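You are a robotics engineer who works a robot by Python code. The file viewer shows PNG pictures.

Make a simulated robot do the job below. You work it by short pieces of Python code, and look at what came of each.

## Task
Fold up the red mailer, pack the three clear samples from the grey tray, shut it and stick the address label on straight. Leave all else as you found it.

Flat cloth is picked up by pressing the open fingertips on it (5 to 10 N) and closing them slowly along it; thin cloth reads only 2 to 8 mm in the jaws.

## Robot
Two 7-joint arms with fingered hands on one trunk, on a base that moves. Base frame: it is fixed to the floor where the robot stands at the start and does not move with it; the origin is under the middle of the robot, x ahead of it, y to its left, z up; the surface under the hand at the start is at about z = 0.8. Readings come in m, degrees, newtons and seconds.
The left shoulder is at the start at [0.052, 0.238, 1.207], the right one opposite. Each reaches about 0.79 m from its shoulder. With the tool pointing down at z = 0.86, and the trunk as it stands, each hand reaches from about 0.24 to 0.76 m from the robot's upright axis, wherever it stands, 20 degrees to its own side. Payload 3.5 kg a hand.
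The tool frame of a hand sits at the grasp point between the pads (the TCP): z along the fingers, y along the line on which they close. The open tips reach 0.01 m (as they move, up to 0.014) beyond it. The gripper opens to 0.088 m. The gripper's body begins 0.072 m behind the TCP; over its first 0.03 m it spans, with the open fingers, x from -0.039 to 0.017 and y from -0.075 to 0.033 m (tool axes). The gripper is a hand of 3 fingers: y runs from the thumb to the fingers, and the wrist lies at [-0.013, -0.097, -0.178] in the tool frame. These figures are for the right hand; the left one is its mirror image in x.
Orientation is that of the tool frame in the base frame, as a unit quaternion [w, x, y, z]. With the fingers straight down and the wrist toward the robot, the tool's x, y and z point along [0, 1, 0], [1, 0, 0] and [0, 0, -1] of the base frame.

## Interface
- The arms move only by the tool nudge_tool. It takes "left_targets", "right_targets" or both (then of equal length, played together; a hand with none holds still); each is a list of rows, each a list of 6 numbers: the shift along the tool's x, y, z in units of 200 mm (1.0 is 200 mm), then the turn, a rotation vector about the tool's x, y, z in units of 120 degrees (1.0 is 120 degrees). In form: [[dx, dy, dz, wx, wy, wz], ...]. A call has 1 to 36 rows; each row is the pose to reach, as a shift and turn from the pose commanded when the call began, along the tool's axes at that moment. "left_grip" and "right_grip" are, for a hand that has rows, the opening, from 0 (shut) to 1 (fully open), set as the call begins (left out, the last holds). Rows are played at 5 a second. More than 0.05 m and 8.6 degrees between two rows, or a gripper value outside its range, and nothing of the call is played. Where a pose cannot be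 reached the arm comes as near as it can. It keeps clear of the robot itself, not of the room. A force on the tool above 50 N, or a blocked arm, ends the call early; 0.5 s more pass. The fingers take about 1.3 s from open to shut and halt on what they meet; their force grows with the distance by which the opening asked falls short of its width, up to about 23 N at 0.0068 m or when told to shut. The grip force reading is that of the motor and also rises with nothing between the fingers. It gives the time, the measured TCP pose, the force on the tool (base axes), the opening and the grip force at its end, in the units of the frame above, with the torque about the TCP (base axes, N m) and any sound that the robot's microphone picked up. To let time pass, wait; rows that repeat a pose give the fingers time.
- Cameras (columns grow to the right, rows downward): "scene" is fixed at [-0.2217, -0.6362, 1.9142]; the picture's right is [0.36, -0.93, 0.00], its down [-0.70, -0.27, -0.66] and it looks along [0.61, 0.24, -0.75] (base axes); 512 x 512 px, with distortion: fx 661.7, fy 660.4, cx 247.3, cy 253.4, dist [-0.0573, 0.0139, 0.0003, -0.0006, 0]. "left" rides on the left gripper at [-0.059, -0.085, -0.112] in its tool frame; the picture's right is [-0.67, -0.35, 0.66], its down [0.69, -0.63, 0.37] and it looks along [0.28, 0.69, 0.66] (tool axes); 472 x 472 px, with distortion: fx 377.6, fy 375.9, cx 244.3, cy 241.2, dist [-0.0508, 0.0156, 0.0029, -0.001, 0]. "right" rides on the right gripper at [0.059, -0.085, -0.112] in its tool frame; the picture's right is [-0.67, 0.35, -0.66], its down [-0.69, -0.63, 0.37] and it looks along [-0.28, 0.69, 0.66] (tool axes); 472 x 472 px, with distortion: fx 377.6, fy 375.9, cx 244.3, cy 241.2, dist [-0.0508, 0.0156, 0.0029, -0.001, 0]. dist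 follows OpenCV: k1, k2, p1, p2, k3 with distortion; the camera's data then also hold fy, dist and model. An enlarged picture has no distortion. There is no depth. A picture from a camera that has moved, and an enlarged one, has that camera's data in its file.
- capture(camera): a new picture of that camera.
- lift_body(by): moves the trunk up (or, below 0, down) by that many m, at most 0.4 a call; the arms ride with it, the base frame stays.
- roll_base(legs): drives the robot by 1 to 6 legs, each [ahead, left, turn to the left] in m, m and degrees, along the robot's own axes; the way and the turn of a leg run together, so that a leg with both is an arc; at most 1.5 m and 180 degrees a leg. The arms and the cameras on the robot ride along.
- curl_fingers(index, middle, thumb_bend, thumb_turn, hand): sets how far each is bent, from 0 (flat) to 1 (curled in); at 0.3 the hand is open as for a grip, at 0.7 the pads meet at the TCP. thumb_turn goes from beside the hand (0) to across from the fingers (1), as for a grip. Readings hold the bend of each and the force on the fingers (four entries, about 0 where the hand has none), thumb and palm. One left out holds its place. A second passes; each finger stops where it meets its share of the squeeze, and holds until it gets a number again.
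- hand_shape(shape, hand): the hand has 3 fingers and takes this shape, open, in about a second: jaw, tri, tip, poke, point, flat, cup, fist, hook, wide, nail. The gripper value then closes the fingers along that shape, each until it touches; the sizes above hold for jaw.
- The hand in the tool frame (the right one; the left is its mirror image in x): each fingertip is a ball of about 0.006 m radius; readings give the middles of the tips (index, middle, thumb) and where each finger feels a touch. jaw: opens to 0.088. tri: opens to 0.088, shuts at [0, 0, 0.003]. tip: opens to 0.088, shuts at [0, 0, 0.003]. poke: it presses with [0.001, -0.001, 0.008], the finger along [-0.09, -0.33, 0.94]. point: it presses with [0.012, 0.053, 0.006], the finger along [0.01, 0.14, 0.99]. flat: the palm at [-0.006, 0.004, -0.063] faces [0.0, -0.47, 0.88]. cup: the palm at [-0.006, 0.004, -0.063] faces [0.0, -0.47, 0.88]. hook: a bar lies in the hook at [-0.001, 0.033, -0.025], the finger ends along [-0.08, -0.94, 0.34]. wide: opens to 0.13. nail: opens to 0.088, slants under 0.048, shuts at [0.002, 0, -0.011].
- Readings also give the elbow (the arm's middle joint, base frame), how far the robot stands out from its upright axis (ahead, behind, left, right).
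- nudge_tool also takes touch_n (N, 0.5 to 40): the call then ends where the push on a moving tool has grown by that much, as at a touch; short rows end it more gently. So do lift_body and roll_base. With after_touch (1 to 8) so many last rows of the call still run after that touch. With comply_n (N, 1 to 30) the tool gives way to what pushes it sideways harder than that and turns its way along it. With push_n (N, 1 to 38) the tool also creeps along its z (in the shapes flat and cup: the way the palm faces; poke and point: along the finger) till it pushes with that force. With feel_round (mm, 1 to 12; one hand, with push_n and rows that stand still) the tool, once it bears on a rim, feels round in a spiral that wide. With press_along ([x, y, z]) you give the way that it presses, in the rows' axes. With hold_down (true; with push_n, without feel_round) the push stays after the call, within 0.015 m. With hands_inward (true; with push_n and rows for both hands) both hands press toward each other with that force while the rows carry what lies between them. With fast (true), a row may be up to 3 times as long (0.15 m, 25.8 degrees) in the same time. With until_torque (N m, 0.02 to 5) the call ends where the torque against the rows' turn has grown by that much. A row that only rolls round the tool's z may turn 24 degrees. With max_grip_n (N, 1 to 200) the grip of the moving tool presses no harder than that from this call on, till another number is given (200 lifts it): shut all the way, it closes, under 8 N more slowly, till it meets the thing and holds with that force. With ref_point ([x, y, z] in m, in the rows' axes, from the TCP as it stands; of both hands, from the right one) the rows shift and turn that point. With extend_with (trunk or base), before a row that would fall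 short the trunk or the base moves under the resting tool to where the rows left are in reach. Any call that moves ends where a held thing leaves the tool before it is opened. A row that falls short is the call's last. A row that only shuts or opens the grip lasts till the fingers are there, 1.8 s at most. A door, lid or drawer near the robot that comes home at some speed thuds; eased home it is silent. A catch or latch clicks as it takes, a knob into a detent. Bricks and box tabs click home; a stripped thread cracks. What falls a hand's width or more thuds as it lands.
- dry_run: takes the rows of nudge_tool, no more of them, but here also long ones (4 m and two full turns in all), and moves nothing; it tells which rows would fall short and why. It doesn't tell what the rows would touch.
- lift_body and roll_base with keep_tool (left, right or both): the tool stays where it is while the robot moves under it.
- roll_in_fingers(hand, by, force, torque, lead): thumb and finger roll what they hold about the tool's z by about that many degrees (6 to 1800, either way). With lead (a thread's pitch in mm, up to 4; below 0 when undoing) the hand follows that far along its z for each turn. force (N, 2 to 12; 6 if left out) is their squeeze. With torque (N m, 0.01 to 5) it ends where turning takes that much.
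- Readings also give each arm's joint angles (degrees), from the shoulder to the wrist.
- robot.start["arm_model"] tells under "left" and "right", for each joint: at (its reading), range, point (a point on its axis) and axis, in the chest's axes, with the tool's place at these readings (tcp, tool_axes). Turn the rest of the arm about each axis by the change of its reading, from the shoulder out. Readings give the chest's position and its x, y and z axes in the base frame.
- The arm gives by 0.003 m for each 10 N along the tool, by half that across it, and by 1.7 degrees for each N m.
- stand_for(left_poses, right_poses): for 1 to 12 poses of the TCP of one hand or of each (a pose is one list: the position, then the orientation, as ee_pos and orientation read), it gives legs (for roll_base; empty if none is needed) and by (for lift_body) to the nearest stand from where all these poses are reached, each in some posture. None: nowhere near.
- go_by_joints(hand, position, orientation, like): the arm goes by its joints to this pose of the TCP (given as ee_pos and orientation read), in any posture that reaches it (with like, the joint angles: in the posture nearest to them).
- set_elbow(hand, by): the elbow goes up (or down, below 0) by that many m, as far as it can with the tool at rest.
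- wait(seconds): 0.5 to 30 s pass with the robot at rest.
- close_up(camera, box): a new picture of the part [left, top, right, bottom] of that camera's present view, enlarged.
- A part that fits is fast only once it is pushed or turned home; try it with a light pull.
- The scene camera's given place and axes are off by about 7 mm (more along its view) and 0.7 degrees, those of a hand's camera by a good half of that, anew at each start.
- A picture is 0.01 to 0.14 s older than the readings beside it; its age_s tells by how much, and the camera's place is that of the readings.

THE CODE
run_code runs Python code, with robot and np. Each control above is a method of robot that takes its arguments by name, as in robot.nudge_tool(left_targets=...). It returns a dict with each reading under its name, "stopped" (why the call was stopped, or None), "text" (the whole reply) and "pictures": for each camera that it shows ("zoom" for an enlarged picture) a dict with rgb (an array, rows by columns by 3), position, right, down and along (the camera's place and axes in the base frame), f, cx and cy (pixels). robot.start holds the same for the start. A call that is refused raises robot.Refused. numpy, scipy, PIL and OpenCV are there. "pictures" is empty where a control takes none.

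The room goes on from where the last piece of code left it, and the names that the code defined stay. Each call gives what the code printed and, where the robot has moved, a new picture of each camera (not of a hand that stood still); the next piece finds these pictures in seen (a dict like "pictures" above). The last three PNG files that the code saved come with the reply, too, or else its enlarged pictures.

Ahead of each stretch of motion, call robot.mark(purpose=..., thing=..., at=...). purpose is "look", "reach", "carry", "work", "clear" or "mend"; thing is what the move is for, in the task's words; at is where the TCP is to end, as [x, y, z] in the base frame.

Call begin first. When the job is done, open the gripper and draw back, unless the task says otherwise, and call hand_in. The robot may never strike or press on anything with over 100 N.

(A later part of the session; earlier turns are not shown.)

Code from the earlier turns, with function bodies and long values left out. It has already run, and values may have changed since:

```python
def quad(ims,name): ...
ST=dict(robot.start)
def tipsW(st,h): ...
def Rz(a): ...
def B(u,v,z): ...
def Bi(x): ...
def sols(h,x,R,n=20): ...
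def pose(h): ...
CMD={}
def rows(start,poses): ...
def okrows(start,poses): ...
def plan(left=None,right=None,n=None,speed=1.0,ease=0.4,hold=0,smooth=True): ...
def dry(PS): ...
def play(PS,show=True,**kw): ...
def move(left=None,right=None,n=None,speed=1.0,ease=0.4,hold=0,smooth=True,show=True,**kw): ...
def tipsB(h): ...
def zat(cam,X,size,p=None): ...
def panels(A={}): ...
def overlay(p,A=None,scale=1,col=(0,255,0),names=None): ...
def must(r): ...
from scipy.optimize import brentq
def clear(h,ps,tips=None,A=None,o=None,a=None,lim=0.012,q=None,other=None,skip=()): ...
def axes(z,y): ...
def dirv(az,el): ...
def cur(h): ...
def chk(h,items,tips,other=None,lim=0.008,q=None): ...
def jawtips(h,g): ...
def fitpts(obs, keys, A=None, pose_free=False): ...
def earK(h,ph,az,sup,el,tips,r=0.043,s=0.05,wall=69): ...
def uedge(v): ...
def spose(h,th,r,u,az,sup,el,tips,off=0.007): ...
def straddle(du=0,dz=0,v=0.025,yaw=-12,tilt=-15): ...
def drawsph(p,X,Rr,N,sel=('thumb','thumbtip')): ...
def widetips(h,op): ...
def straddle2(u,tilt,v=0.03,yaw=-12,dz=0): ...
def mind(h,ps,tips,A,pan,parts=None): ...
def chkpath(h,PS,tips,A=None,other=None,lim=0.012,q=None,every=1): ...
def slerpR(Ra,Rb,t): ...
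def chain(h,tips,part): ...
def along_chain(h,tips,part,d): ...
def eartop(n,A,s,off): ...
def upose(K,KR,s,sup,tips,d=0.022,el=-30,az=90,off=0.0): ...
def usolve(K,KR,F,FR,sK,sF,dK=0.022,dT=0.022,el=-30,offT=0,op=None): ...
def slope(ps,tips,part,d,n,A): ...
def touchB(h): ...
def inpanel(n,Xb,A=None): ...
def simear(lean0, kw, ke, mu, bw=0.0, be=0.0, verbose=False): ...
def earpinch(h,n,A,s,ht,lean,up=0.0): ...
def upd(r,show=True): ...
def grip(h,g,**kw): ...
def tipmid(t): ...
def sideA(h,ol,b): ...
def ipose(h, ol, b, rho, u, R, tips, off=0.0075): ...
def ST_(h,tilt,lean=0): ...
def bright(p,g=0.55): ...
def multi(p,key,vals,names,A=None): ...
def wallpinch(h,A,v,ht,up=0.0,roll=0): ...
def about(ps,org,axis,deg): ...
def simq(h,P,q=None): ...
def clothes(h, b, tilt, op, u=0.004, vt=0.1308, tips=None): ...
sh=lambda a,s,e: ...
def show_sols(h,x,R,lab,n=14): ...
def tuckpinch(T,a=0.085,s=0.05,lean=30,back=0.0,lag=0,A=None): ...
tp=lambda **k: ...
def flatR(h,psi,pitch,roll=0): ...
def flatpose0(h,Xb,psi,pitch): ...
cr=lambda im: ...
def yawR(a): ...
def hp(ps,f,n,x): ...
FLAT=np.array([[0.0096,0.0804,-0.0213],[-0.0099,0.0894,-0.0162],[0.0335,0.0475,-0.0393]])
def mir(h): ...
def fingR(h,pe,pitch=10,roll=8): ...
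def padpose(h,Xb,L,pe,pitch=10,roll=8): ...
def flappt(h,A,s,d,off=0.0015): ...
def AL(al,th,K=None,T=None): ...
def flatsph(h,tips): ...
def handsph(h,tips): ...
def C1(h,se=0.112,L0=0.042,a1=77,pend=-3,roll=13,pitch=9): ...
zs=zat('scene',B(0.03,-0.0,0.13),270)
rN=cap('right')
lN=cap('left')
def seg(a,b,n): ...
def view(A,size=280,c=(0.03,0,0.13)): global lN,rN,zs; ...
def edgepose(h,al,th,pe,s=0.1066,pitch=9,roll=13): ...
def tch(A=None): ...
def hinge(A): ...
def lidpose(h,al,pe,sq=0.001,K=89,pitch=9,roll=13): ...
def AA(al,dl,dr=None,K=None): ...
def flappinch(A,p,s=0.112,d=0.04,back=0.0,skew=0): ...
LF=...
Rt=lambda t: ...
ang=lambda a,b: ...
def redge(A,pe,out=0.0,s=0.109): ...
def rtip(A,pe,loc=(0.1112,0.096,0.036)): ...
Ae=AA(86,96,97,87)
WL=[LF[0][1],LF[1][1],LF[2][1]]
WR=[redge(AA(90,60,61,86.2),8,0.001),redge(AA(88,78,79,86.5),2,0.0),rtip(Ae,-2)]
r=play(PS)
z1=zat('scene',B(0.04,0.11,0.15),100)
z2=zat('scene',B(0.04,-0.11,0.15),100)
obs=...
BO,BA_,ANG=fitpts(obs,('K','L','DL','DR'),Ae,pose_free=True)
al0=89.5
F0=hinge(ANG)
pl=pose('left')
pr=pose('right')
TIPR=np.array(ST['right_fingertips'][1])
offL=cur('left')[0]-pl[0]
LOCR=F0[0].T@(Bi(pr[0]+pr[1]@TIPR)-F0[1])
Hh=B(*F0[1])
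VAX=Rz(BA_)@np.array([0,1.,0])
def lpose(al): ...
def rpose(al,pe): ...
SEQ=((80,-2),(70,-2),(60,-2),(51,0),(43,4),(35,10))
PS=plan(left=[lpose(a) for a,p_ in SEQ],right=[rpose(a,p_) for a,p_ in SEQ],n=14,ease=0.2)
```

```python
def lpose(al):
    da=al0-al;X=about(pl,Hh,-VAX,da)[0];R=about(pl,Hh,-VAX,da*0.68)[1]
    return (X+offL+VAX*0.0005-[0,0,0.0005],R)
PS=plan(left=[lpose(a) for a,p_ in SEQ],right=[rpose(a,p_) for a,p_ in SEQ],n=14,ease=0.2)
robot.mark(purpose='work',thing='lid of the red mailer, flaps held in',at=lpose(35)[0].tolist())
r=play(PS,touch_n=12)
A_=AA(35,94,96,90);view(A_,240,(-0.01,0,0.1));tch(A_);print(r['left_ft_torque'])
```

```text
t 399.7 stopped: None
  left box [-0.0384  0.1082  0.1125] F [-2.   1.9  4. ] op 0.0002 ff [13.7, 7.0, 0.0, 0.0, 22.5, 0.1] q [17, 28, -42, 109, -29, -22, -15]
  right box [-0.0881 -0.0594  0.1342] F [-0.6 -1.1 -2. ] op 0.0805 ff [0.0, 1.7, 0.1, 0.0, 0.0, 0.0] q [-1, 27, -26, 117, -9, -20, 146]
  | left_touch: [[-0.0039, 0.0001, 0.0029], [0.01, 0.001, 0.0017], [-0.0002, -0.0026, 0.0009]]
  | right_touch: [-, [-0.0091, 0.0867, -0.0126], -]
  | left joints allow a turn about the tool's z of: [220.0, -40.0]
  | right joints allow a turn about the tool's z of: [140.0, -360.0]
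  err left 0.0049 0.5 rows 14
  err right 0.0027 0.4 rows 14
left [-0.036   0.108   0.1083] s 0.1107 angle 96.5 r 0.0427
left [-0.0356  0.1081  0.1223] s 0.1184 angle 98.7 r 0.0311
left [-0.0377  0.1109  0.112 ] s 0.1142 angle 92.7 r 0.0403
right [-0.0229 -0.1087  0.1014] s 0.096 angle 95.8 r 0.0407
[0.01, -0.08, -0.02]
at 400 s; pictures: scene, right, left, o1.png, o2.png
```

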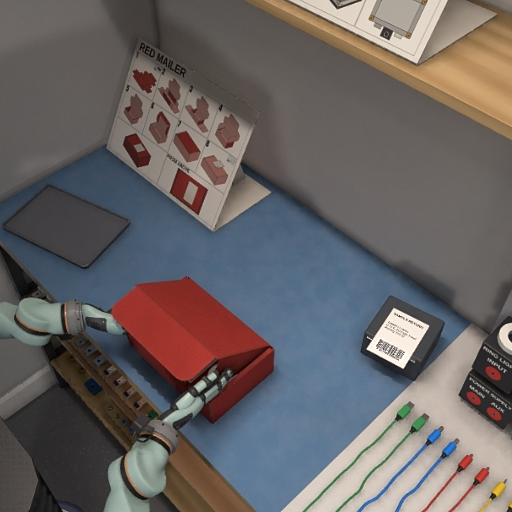

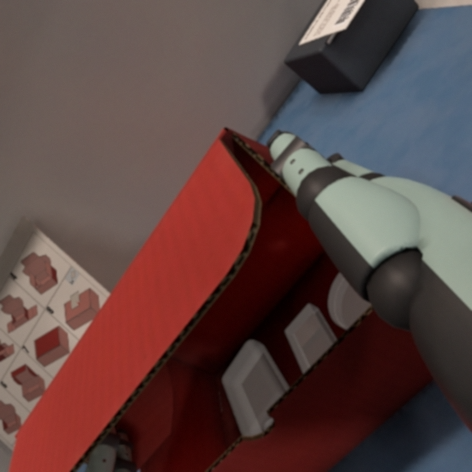

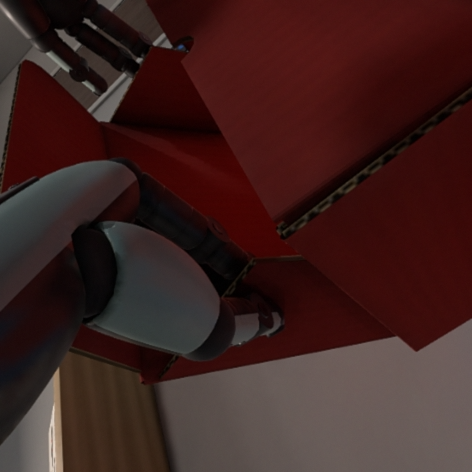

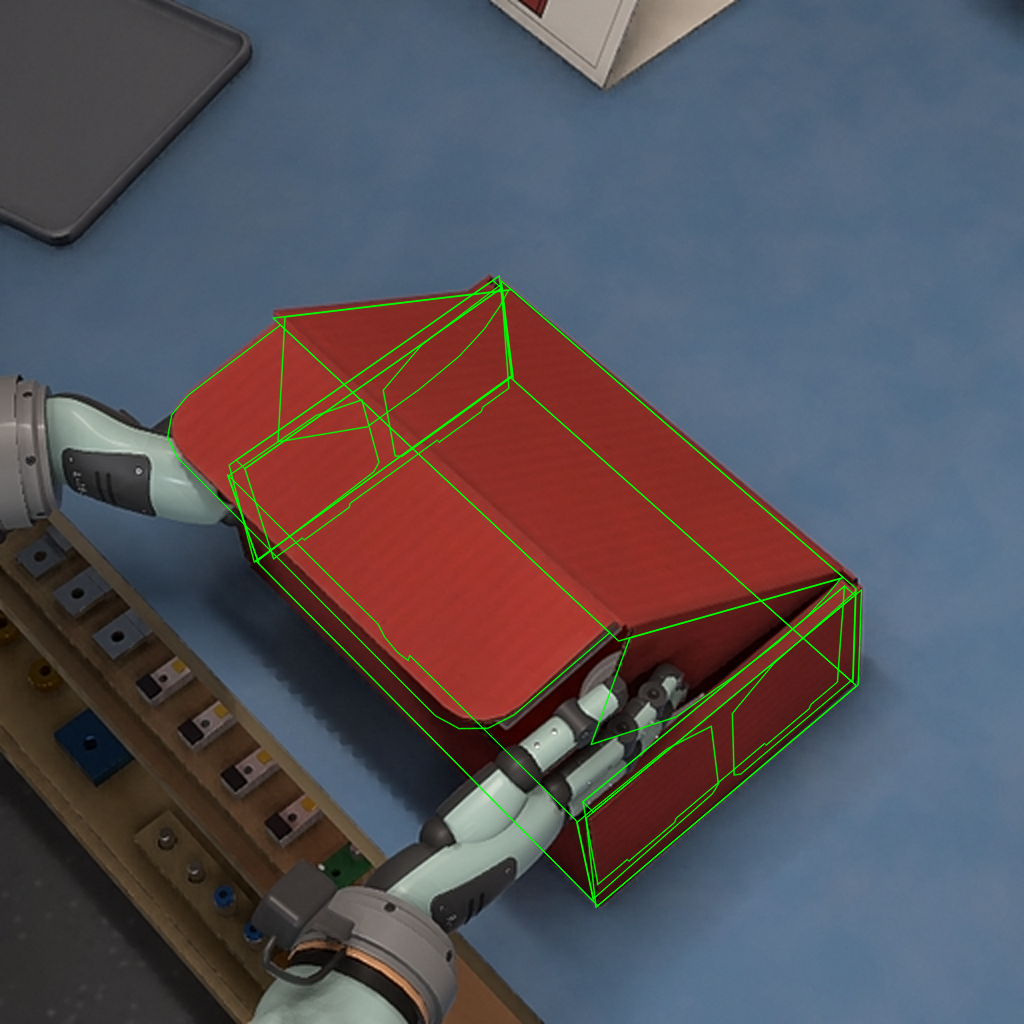

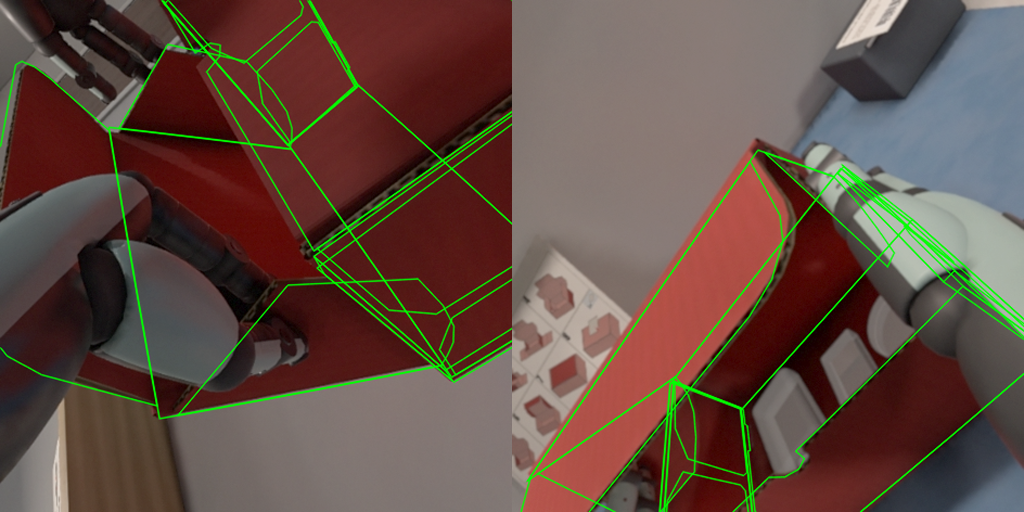

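```python
obs=[(zs,'L',(-0.1128,0.1545),(275/2,314/2)),(zs,'L',(0.1128,0.1545),(629/2,631/2)),
 (zs,'OR',(0.08,0),(596/2,903/2)),(zs,'OR',(-0.08,0),(856/2,682/2)),(zs,'OR',(-0.08,0.079),(858/2,590/2)),(zs,'OL',(0.08,0.079),(490/2,277/2)),(zs,'OL',(-0.08,0),(246/2,556/2)),
 (lN,'L',(-0.1128,0.1545),(143,380)),(lN,'L',(0.1128,0.1545),(97,121)),(lN,'OL',(0.08,0.079),(417,348)),(lN,'OL',(-0.08,0.079),(281,238)),(rN,'L',(0.1128,0.1545),(225,130))]
BO,BA_,ANG=fitpts(obs,('K','L'),AA(36,94,96,90),pose_free=True)
print('alpha',180-ANG['K']-ANG['L'])
quad([multi(zs,'T',(36,42,48),['T']),multi(rN,'T',(36,42,48),['T']),overlay(bright(lN,0.5)),overlay(zs)],'o2.png')
def H1(al,T,v=0.03,rt=0.053,op=0.058,K=None,gf=0.0,gt=0.0,yaw=0):
    A={**AL(al,91,K),'T':T};panels(A);FL_,FT=panels.FR['L'],panels.FR['T'];tp_=widetips('right',op);D=np.linalg.norm((tp_[:2].mean(0)-tp_[2])[1:])
    Xt=FT[1]+FT[0]@np.array([-v,rt,-0.0075-gt]);f=lambda rf:FL_[1]+FL_[0]@np.array([-v,0.1545-rf,-0.0075-gf])
    rf=brentq(lambda x:np.linalg.norm(f(x)-Xt)-D,-0.005,0.1);y=(f(rf)-Xt)/D;z=np.cross([0,1.,0],y)
    if z[2]>0: z=-z
    R=Rz(BA_)@axes(z,y);H1.rf=rf;return (B(*Xt)-R@tp_[2],R),A
for al,T in((36,46),(35,70),(33,104),(22,104)):
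    ps,A=H1(al,T);print(al,T,round(H1.rf,4),Bi(ps[0]).round(3),'pitch',np.degrees(np.arctan2(-(Rz(BA_).T@ps[1])[2,2],(Rz(BA_).T@ps[1])[0,2])).round())
    for s_ in sols('right',*ps,n=14)[:5]: print('   ',s_)
```

```text
{'K': 89.2, 'L': 54.5} res mm [-0.7 -0.  -2.1  1.1  0.2  2.6  0.2  0.8  0.7 -0.5  1.7  0.4  2.1  4.9
 -0.2  3.   2.9 -0.4  0.3  2.2  1.1  0.3 -1.5  0.4] [-0.0015 -0.0005  0.    ] -24.11
alpha 36.2436678300093
36 46 0.0153 [-0.063  0.03   0.17 ] pitch 91.0
    (34, [77, 36, -71, 110, 77, -108, 122], [-0.2, -0.27, 0.35])
    (34, [61, 28, -53, 110, 73, -125, 116], [-0.22, -0.25, 0.27])
    (26, [46, 10, -33, 109, 60, -138, 100], [-0.28, -0.19, 0.19])
    (13, [37, -10, -19, 108, 114, 135, 153], [-0.33, -0.1, 0.15])
    (10, [135, 20, -137, 109, 74, -39, 141], [-0.24, -0.11, 0.59])
35 70 0.0189 [-0.061  0.03   0.156] pitch 74.0
    (28, [57, 29, -61, 116, 48, -118, 118], [-0.24, -0.26, 0.25])
    (27, [75, 36, -80, 117, 56, -111, 134], [-0.2, -0.27, 0.34])
    (16, [25, -7, -28, 115, 9, -106, 61], [-0.38, -0.12, 0.12])
    (11, [22, -12, -25, 114, 4, -103, 54], [-0.4, -0.1, 0.12])
    (5, [69, 34, -74, 117, 159, 114, -126], [-0.21, -0.27, 0.31])
33 104 0.0409 [-0.043  0.03   0.134] pitch 63.0
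    (32, [31, 12, -44, 112, 6, -97, 83], [-0.34, -0.21, 0.14])
    (17, [71, 34, -85, 113, 147, 110, -114], [-0.21, -0.26, 0.31])
    (16, [17, -7, -29, 111, -10, -82, 53], [-0.42, -0.13, 0.11])
    (4, [11, -19, -23, 111, -17, -72, 37], [-0.45, -0.07, 0.12])
    (3, [11, -20, -22, 111, -17, -71, 36], [-0.45, -0.07, 0.12])
22 104 0.0409 [-0.051  0.03   0.11 ] pitch 52.0
    (34, [30, 18, -55, 110, -11, -89, 95], [-0.35, -0.24, 0.14])
    (33, [56, 30, -81, 111, 14, -110, 132], [-0.25, -0.27, 0.24])
    (28, [16, 5, -40, 109, -25, -71, 71], [-0.42, -0.18, 0.1])
    (28, [16, 5, -41, 109, -24, -72, 72], [-0.42, -0.18, 0.1])
    (16, [94, 22, -120, 110, 148, 118, -81], [-0.18, -0.18, 0.4])
at 400 s; pictures: o2.png
```

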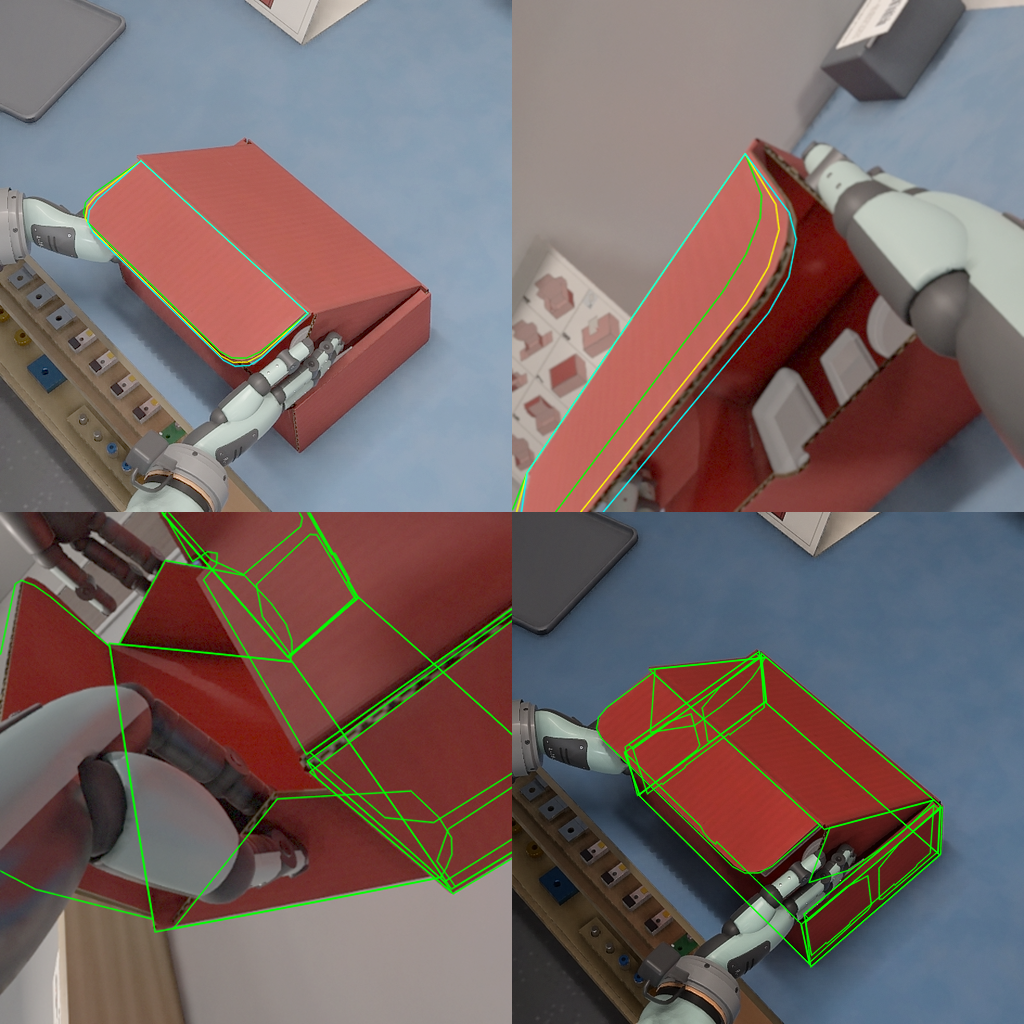

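```python
ANG.update(T=43,DL=93,DR=91)
HS,AS=H1(35.8,47,gf=0.0);PRE=(HS[0]+[0,0,0.035],HS[1]);p1=pose('right');CMD.pop('right',None)
vb=lambda *a:Rz(BA_)@np.array(a)
W=[(p1[0]+vb(-0.006,-0.022,0.008),p1[1]),(p1[0]+vb(-0.005,-0.025,0.06),slerpR(p1[1],HS[1],0.25)),(B(-0.08,-0.035,0.225),slerpR(p1[1],HS[1],0.62)),PRE]
PSr=plan(right=W,speed=1.1);print(len(PSr['right']))
q=chkpath('right',PSr['right'],FLAT,lim=0.02,other=('left',pose('left'),None))
IH=[((al,T),*H1(al,T)) for al,T in((35.8,47),(35,65),(34,85),(33,104),(22,104))]
q=chk('right',IH,widetips('right',0.058),lim=0.012,q=q)
rr=robot.dry_run(right_targets=rows(p1,PSr['right']+[i[1] for i in IH]));print(rr['text'])
```

```text
16
0 [-0.093 -0.08   0.143] [ -2  32 -24 119  -6 -18 146] 0.0 {'indextip-DR': 19, 'middle-DR': 17, 'middletip-DR': 15}
1 [-0.093 -0.081  0.154] [  0  38 -26 122  -1 -24 145] 0.0 {'indextip-DR': 19, 'middle-DR': 19, 'middletip-DR': 17}
2 [-0.092 -0.082  0.168] [  4  44 -27 126   6 -31 145] 0.0 {'indextip-L': 18, 'middletip-L': 20, 'indextip-DR': 18, 'middletip-DR': 18}
3 [-0.092 -0.083  0.183] [  9  51 -29 130  13 -38 144] 0.0 {'middletip-L': 18, 'middletip-DR': 18}
4 [-0.092 -0.083  0.194] [ 14  56 -31 132  21 -44 142] 0.0 {}
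5 [-0.091 -0.08   0.203] [ 21  61 -34 134  29 -51 140] 0.0 {}
6 [-0.089 -0.071  0.212] [ 29  63 -37 135  38 -59 137] 0.0 {}
7 [-0.086 -0.059  0.219] [ 38  62 -41 135  46 -68 134] 0.0 {}
8 [-0.083 -0.045  0.224] [ 46  60 -45 133  54 -77 132] 0.0 {}
9 [-0.079 -0.033  0.225] [ 53  57 -48 131  61 -85 130] 0.0 {}
10 [-0.077 -0.021  0.224] [ 59  54 -52 129  66 -92 129] 0.0 {}
11 [-0.074 -0.01   0.222] [ 65  50 -55 126  71 -98 128] 0.0 {}
12 [-0.071  0.001  0.219] [  69   47  -59  122   75 -104  127] 0.0 {}
13 [-0.068  0.012  0.214] [  73   43  -62  119   78 -108  125] 0.0 {}
14 [-0.065  0.022  0.209] [  76   40  -64  115   80 -111  124] 0.0 {}
15 [-0.063  0.03   0.204] [  78   37  -66  112   82 -113  123] 0.0 {}
(35.8, 47) [-0.063  0.03   0.169] [  74   36  -68  111   76 -110  122] 0.0 {'indextip-L': 0, 'middletip-L': 0, 'indextip-T': 10, 'middletip-T': 10, 'thumbtip-T': 0}
(35, 65) [-0.062  0.03   0.159] [  71   35  -73  116   58 -113  129] 0.0 {'indextip-L': 0, 'middletip-L': 0, 'thumbtip-T': 0}
(34, 85) [-0.056  0.03   0.146] [  67   34  -79  116   42 -114  133] 0.0 {'indextip-L': 0, 'middletip-L': 0, 'thumbtip-T': 0}
(33, 104) [-0.043  0.03   0.134] [  67   33  -81  113   36 -110  133] 0.0 {'indextip-L': 0, 'middletip-L': 0, 'thumb-T': 11, 'thumbtip-T': 0}
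(22, 104) [-0.051  0.03   0.11 ] [  62   30  -87  111   19 -113  139] 0.0 {'thumb-F': 12, 'thumbtip-F': 2, 'indextip-L': 0, 'middletip-L': 0, 'thumb-T': 11, 'thumbtip-T': 0}
every row is in reach
right fingertips at the last pose, as now bent (base frame): [[0.408, -0.232, 0.978], [0.408, -0.253, 0.98], [0.383, -0.195, 0.971]]
at 400 s; pictures: scene
```

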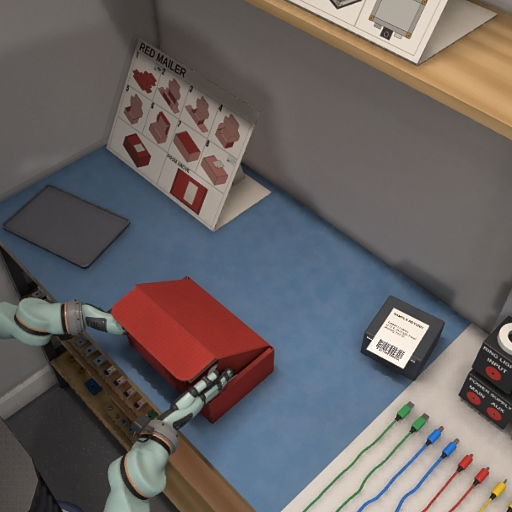

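```python
robot.mark(purpose='reach',thing='lid and tuck flap of the red mailer',at=HS[0].tolist())
must(play(PSr));upd(robot.hand_shape(shape='jaw',hand='right'),False)
view(ANG,240,(-0.01,0,0.12));print(ST['left_ft_force'],ST['right_fingertips'])
```

```text
t 404.0 stopped: None
  left box [-0.0365  0.1102  0.11  ] F [-0.7  1.2  2.5] op 0.0002 ff [15.4, 6.1, 0.0, 0.0, 22.7, 0.0] q [16, 28, -42, 109, -29, -22, -15]
  right box [-0.0638  0.0324  0.2052] F [ 0.1 -0.4  0.5] op 0.0805 ff [0.0, 0.0, 0.0, 0.0, 0.0, 0.1] q [81, 37, -69, 112, 83, -112, 124]
  | left_touch: [[-0.0055, 0.0002, 0.0034], [0.0108, 0.0012, 0.0031], [-0.0009, -0.0034, 0.0021]]
  | right joints allow a turn about the tool's z of: [70.0, -160.0]
  err right 0.0026 0.5 rows 16
[-1.4, 1.3, 2.5] [[0.0048, 0.049, 0.0012], [-0.0086, 0.0543, 0.0031], [0.0087, -0.044, 0.0037]]
at 405 s; pictures: scene, right, o1.png, o2.png
```

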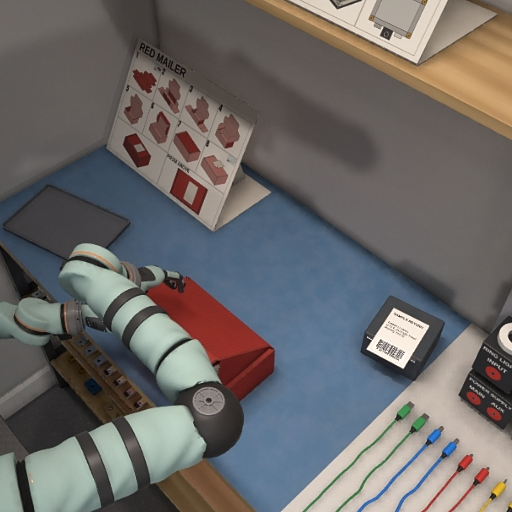

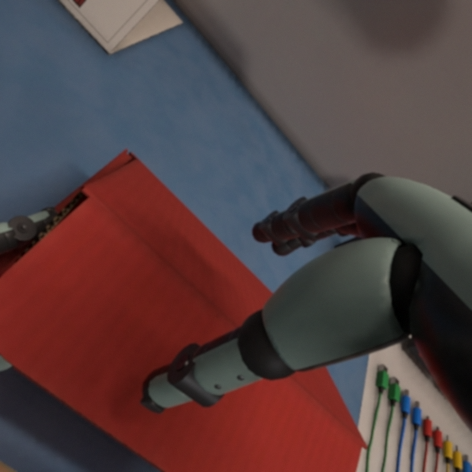

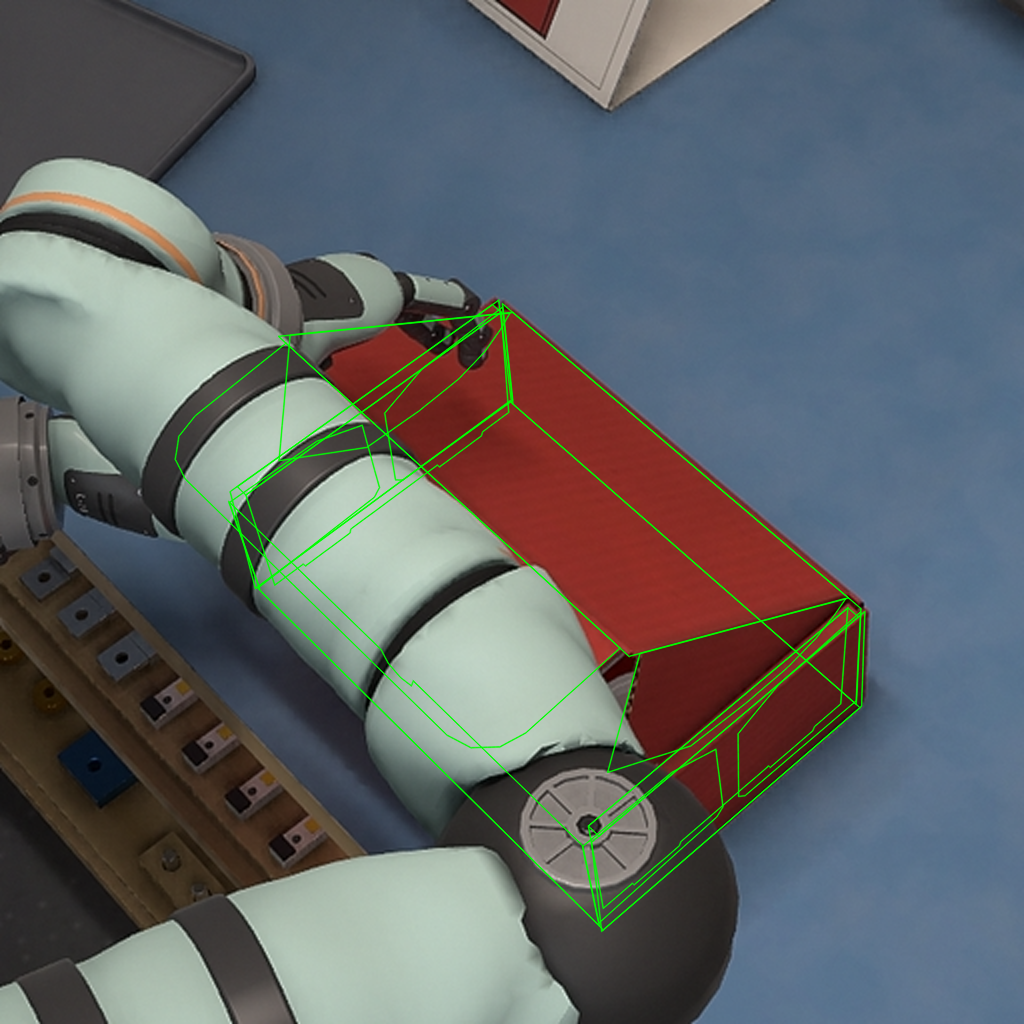

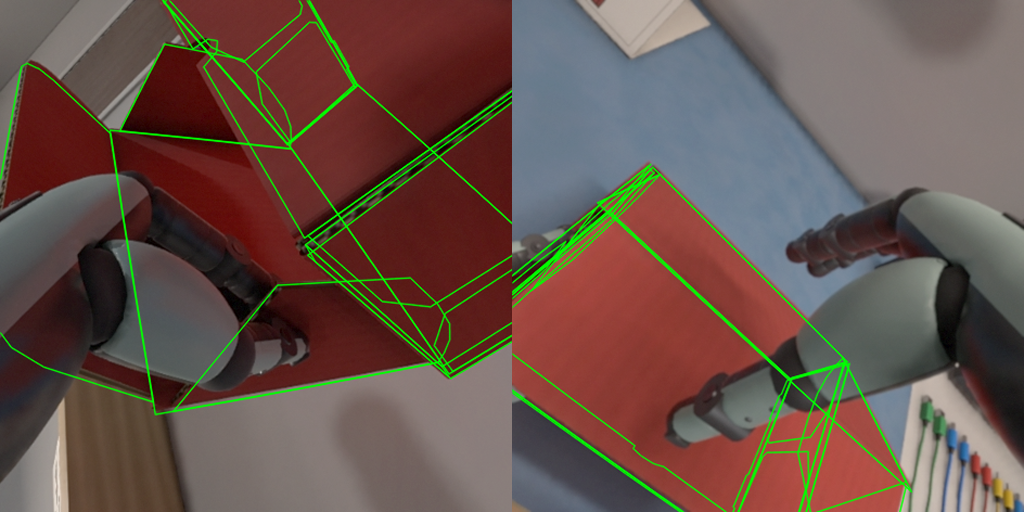

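```python
HS,AS=H1(35.3,47)
r=move(right=[HS],n=5,ease=0.7,hold=1,right_grip=0.66)
print(ST['right_fingertips'],[inpanel('L',t,AS) for t in tipsB('right')[:2]],inpanel('T',tipsB('right')[2],AS))
def brace(v0=0.06,gap=0.002,pitch=68,up=0.0):
    R=Rz(BA_)@axes(dirv(0,-pitch),[0,-1,0]);C=B(0.0812+gap,v0,0.0805);return (C+R[:,0]*0.0125+R[:,2]*(0.014-up),R)
BRC=brace();pl=pose('left')
W=[(pl[0]+vb(-0.03,0.004,0.002),pl[1]),(pl[0]+vb(-0.04,0.04,0.004),pl[1]),(B(-0.045,0.195,0.12),slerpR(pl[1],BRC[1],0.25)),(B(0.05,0.185,0.125),slerpR(pl[1],BRC[1],0.75)),(B(0.092,0.11,0.112),BRC[1]),brace(up=0.02,gap=0.008,v0=0.063),BRC]
PSl=plan(left=W);print(len(PSl['left']))
chkpath('left',PSl['left'],jawtips('left',0.42),A=AS,lim=0.018,other=('right',pose('right'),None));rr=dry(PSl)
```

```text
t 406.2 stopped: None
  left box [-0.0365  0.1102  0.1096] F [-1.1  0.7  1.8] op 0.0002 ff [15.3, 6.4, 0.0, 0.1, 22.8, 0.0] q [16, 28, -42, 109, -29, -22, -15]
  right box [-0.0639  0.0272  0.1691] F [0.6 0.3 1.1] op 0.0563 ff [0.0, 0.1, 0.1, 0.0, 0.2, 0.0] q [77, 36, -71, 112, 76, -109, 124]
  | left_touch: [[-0.0052, 0.0006, 0.0038], [0.01, 0.001, 0.0025], [-0.0004, -0.0034, 0.0025]]
  | right joints allow a turn about the tool's z of: [30.0, -170.0]
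  err right 0.0029 0.5 rows 6
[[0.0053, 0.0346, 0.0035], [-0.0092, 0.0346, 0.0031], [-0.0003, -0.0359, 0.0021]] [array([-0.0324,  0.139 , -0.0071]), array([-0.018 ,  0.1393, -0.0075])] [-0.027   0.053  -0.0091]
13
0 [-0.064  0.111  0.111] [ 13  28 -43 113 -30 -24 -16] 0.0 {'thumbtip-DL': 17, 'middle-T': 12, 'palm-T': 14}
1 [-0.075  0.141  0.113] [  9  33 -41 117 -30 -22 -15] 0.0 {'indextip-DL': 8, 'middletip-DL': 10, 'middle-T': 13}
2 [-0.073  0.165  0.115] [ 12  41 -42 120 -21 -25 -13] 0.0 {}
3 [-0.056  0.188  0.119] [ 19  50 -44 120  -6 -28 -10] 0.0 {}
4 [-0.034  0.199  0.121] [ 29  57 -49 118   9 -29  -8] 0.0 {}
5 [-0.008  0.203  0.123] [ 43  61 -58 113  24 -27  -8] 0.0 {}
6 [0.02  0.2   0.124] [ 59  62 -72 105  42 -23 -13] 0.0 {}
7 [0.043 0.191 0.125] [ 77  59 -92  96  64 -14 -23] 0.0 {}
8 [0.06  0.171 0.124] [ 85  53 -98  86 108 -17 -54] 0.0 {}
9 [0.081 0.133 0.117] [ 82  43 -90  71 122 -32 -60] 0.0 {}
10 [0.095 0.097 0.109] [ 82  33 -86  57 129 -41 -62] 0.0 {}
11 [0.098 0.066 0.095] [ 82  26 -85  51 128 -41 -62] 0.0 {'indextip-K': 11, 'thumbtip-K': 16, 'indextip-L': 11, 'thumbtip-L': 16}
12 [0.1   0.06  0.072] [ 79  22 -83  45 128 -42 -66] 0.0 {'index-K': 4, 'indextip-K': 7, 'thumb-K': 6, 'thumbtip-K': 10, 'index-L': 4, 'indextip-L': 8, 'thumb-L': 6, 'thumbtip-L': 10, 'thumb-DL': 18}
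dry: every row is in reach
left fingertips at the last pose, as now bent (base frame): [[0.504, -0.256, 0.87], [0.516, -0.262, 0.875], [0.512, -0.25, 0.873]]
at 406 s; pictures: scene, right
```

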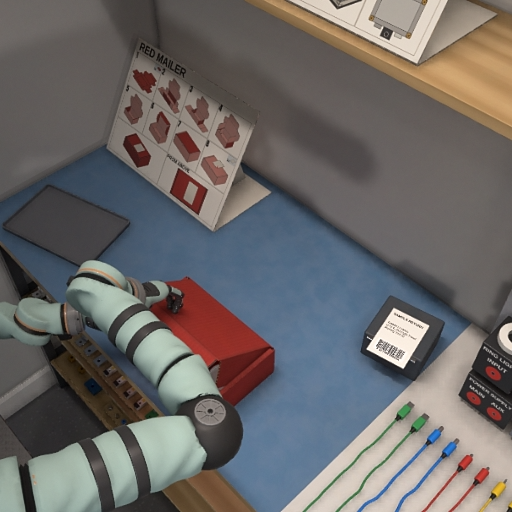

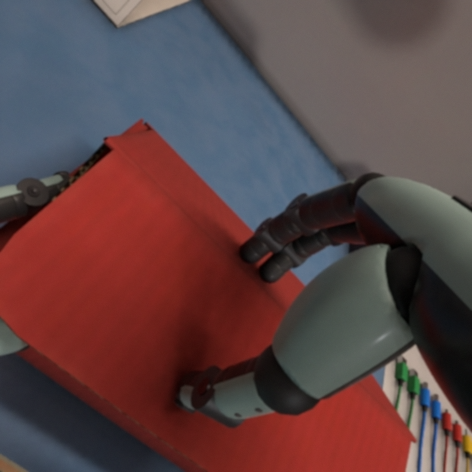

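```python
W[0]=(pl[0]+vb(-0.034,0.003,0.001),pl[1]);W[1]=(pl[0]+vb(-0.046,0.04,0.002),pl[1]);W[-1]=brace(gap=0.0005);BRC=W[-1]
CMD.pop('left',None)
PSl=plan(left=W,speed=0.8)
robot.mark(purpose='reach',thing='back wall of the red mailer, to steady it',at=BRC[0].tolist())
r=play({'left':[(pl[0]+[0,0,0.001],pl[1])]*3+PSl['left']},left_grip=0.42)
view(AS,240,(0.0,0,0.11));print(touchB('right'),touchB('left'))
```

```text
t 410.7 stopped: None
  left box [0.1001 0.0592 0.0711] F [0.2 0.5 1. ] op 0.0359 ff [0.0, 0.0, 0.0, 0.1, 0.1, 0.0] q [79, 23, -84, 46, 128, -41, -65]
  right box [-0.0635  0.0271  0.1689] F [ 1.9 -0.1  1.7] op 0.0472 ff [0.3, 1.6, 0.1, 0.1, 0.1, 0.0] q [77, 36, -71, 112, 76, -109, 124]
  | right_touch: [-, [-0.0103, 0.0283, 0.0095], -]
  | left joints allow a turn about the tool's z of: [10.0, -20.0]
  err left 0.0021 0.5 rows 19
[None, array([-0.0352,  0.0167,  0.1596]), None] [None, None, None]
at 411 s; pictures: scene, right, left, o1.png, o2.png
```

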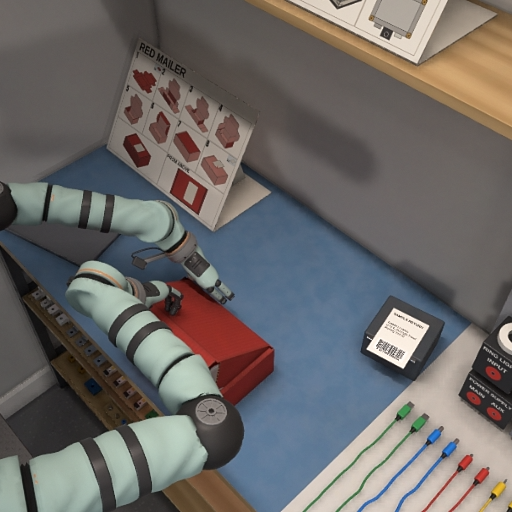

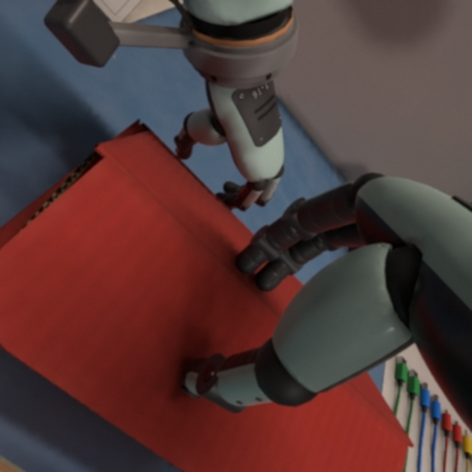

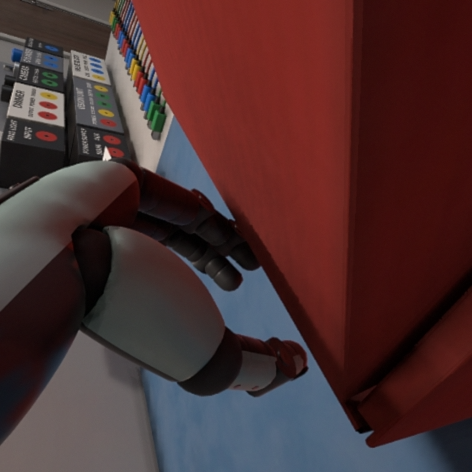

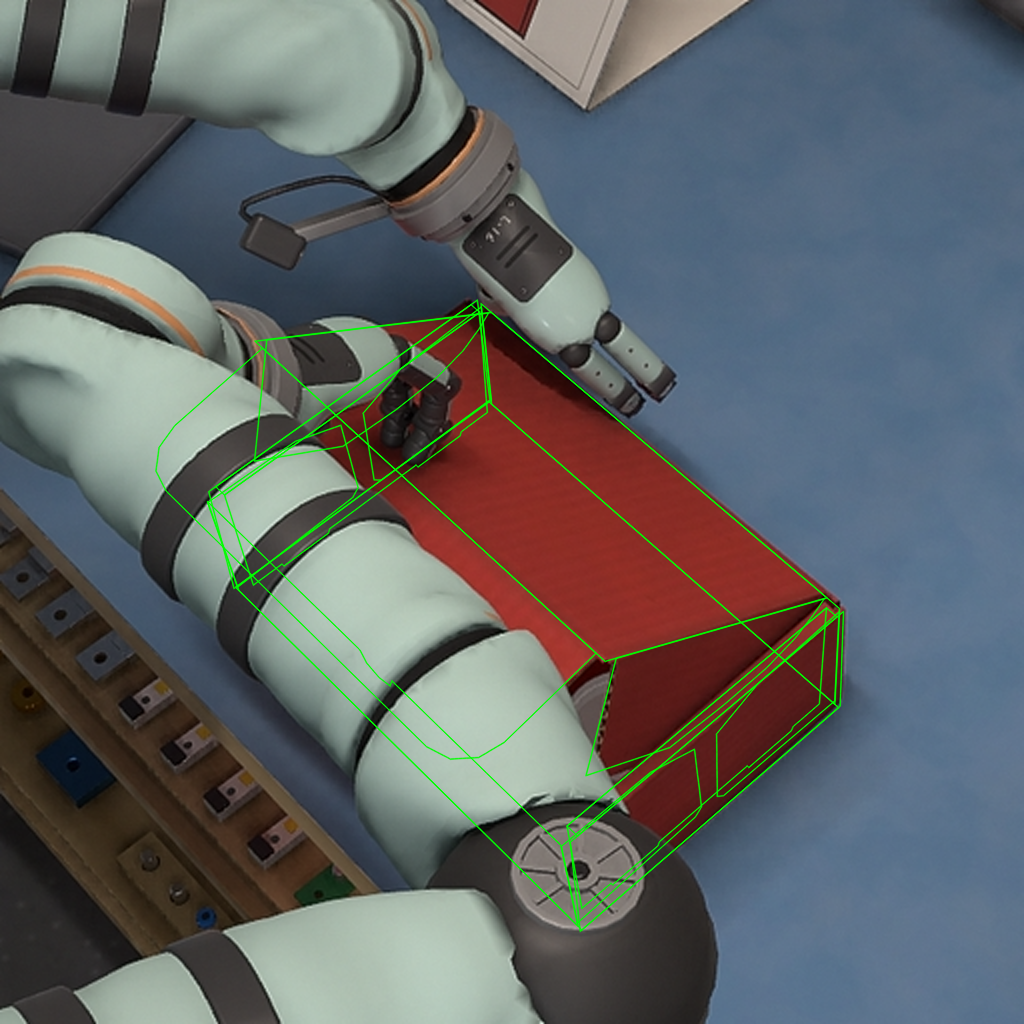

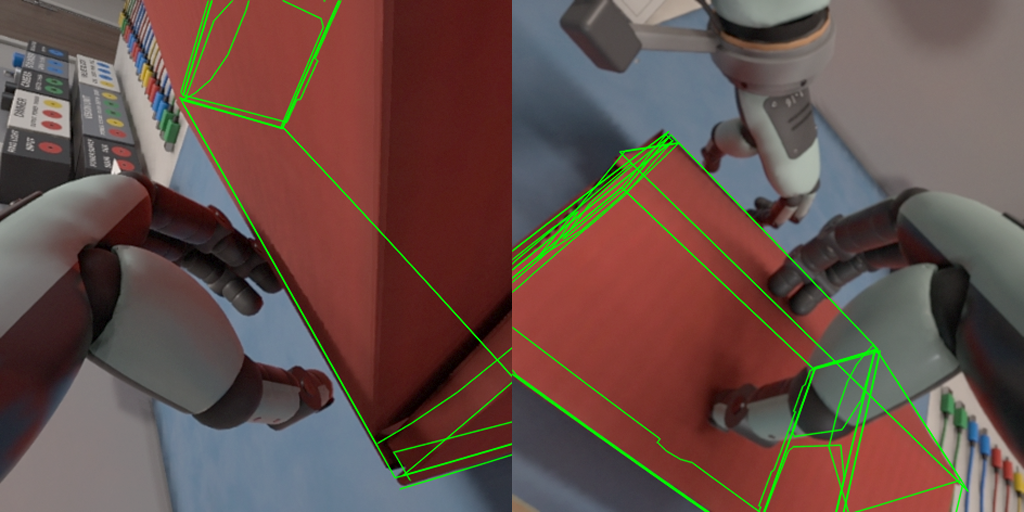

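```python
print(ST['right_fingertips'],ST['right_bend'],ST['left_fingertips'])
obs=[(zs,'L',(0.1128,0.1545),(608/2,655/2)),(zs,'OR',(-0.08,0),(841/2,705/2)),(zs,'OR',(-0.08,0.079),(844/2,610/2)),
 (lN,'OL',(0.08,0.079),(369,442)),(lN,'L',(0.1128,0),(173,115)),(rN,'L',(-0.1128,0.1545),(97,147)),(rN,'L',(0.1128,0.1545),(412,443)),(rN,'OL',(0.08,0.079),(140,120))]
o_,a_,A_=fitpts(obs,('L',),AS,pose_free=True);print('alpha',180-A_['K']-A_['L'])
print([inpanel('L',t,AS) for t in tipsB('right')[:2]],inpanel('T',tipsB('right')[2],AS))
print(clear('left',pose('left'),A=AS,lim=0.02))
quad([bright(zat('right',tipsW(*((pose('right'),'right') if 0 else ())) if 0 else pose('right')[0],200),0.7),bright(zat('left',B(0.08,0.06,0.08),220),0.6),zat('scene',B(0.08,0.04,0.08),70),zat('scene',B(-0.02,-0.11,0.12),90)],'o2.png')
```

```text
[[0.0045, 0.0284, 0.0037], [-0.0094, 0.0287, 0.0039], [-0.0002, -0.0296, 0.0032]] [0.5, 0.49, 0.47, 1.0] [[-0.0052, 0.0257, 0.0036], [0.0091, 0.0241, 0.0032], [0.0018, -0.0262, 0.0033]]
{'L': 56.6} res mm [ 1.5  1.8  1.3 -4.4  1.5 -4.2  1.2  4.7 -4.4 -8.5 -0.7 -0.3  3.1  2.5
  1.4 -0.9] [0.0025 0.0004 0.    ] -22.86
alpha 34.225031196036035
[array([-0.0315,  0.1435, -0.0035]), array([-0.0176,  0.1433, -0.0035])] [-0.0269  0.0467 -0.0064]
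{'index-K': 4, 'indextip-K': 7, 'middle-K': 19, 'thumb-K': 7, 'thumbtip-K': 11, 'index-L': 4, 'indextip-L': 9, 'middle-L': 19, 'thumb-L': 7, 'thumbtip-L': 12, 'thumb-DL': 19}
at 411 s; pictures: o2.png
```

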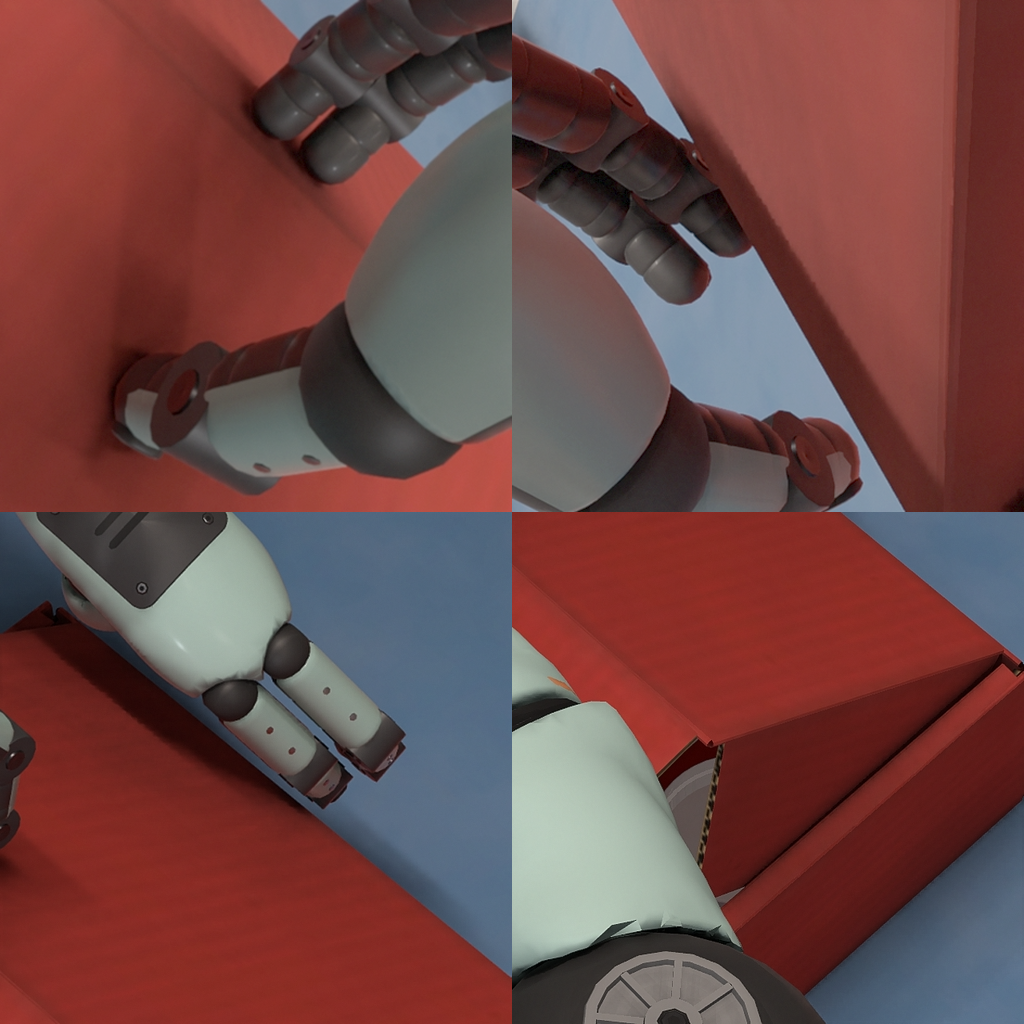

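```python
BO=B(0.001,0,0);BA_=-23.8
pl=pose('left');CMD.clear()
BL=(pl[0]+vb(-0.0035,0,0),Rz(2.5)@pl[1])
HA=H1(35.5,50,v=0.028)[0];HB,AB=H1(35,68,v=0.028)
robot.mark(purpose='work',thing='tuck flap of the red mailer',at=H1(33,104,v=0.028)[0][0].tolist())
pr=pose('right')
PS={'right':[pr,pr,HA]+seg(HA,HB,3),'left':seg(pl,BL,3)+[BL]*3}
r=play(PS,right_grip=0.68)
print(ST['right_fingertips'],[inpanel('L',t,AB) for t in tipsB('right')[:2]],inpanel('T',tipsB('right')[2],AB))
view(AB,240,(0.0,0,0.11))
```

```text
t 412.4 stopped: None
  left box [0.0963 0.06   0.0696] F [-0.4 -0.9  0.6] op 0.0359 ff [0.1, 0.1, 0.0, 0.0, 0.0, 0.0] q [80, 24, -87, 50, 126, -37, -60]
  right box [-0.0619  0.0293  0.1598] F [-0.2 -0.6  2. ] op 0.058 ff [0.1, 0.0, 0.0, 0.0, 1.8, 0.0] q [73, 35, -76, 117, 57, -112, 132]
  | right_touch: [-, -, [0.0003, -0.0381, 0.0081]]
  | left joints allow a turn about the tool's z of: [20.0, -20.0]
  | right joints allow a turn about the tool's z of: [30.0, -80.0]
  err right 0.0031 0.3 rows 6
  err left 0.0021 0.3 rows 6
[[0.0049, 0.0357, 0.0026], [-0.0088, 0.0349, 0.0032], [0.0, -0.0381, 0.0018]] [array([-0.0343,  0.1374, -0.01  ]), array([-0.0206,  0.1374, -0.009 ])] [-0.0292  0.0542 -0.0115]
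at 412 s; pictures: scene, right, o1.png, o2.png
```

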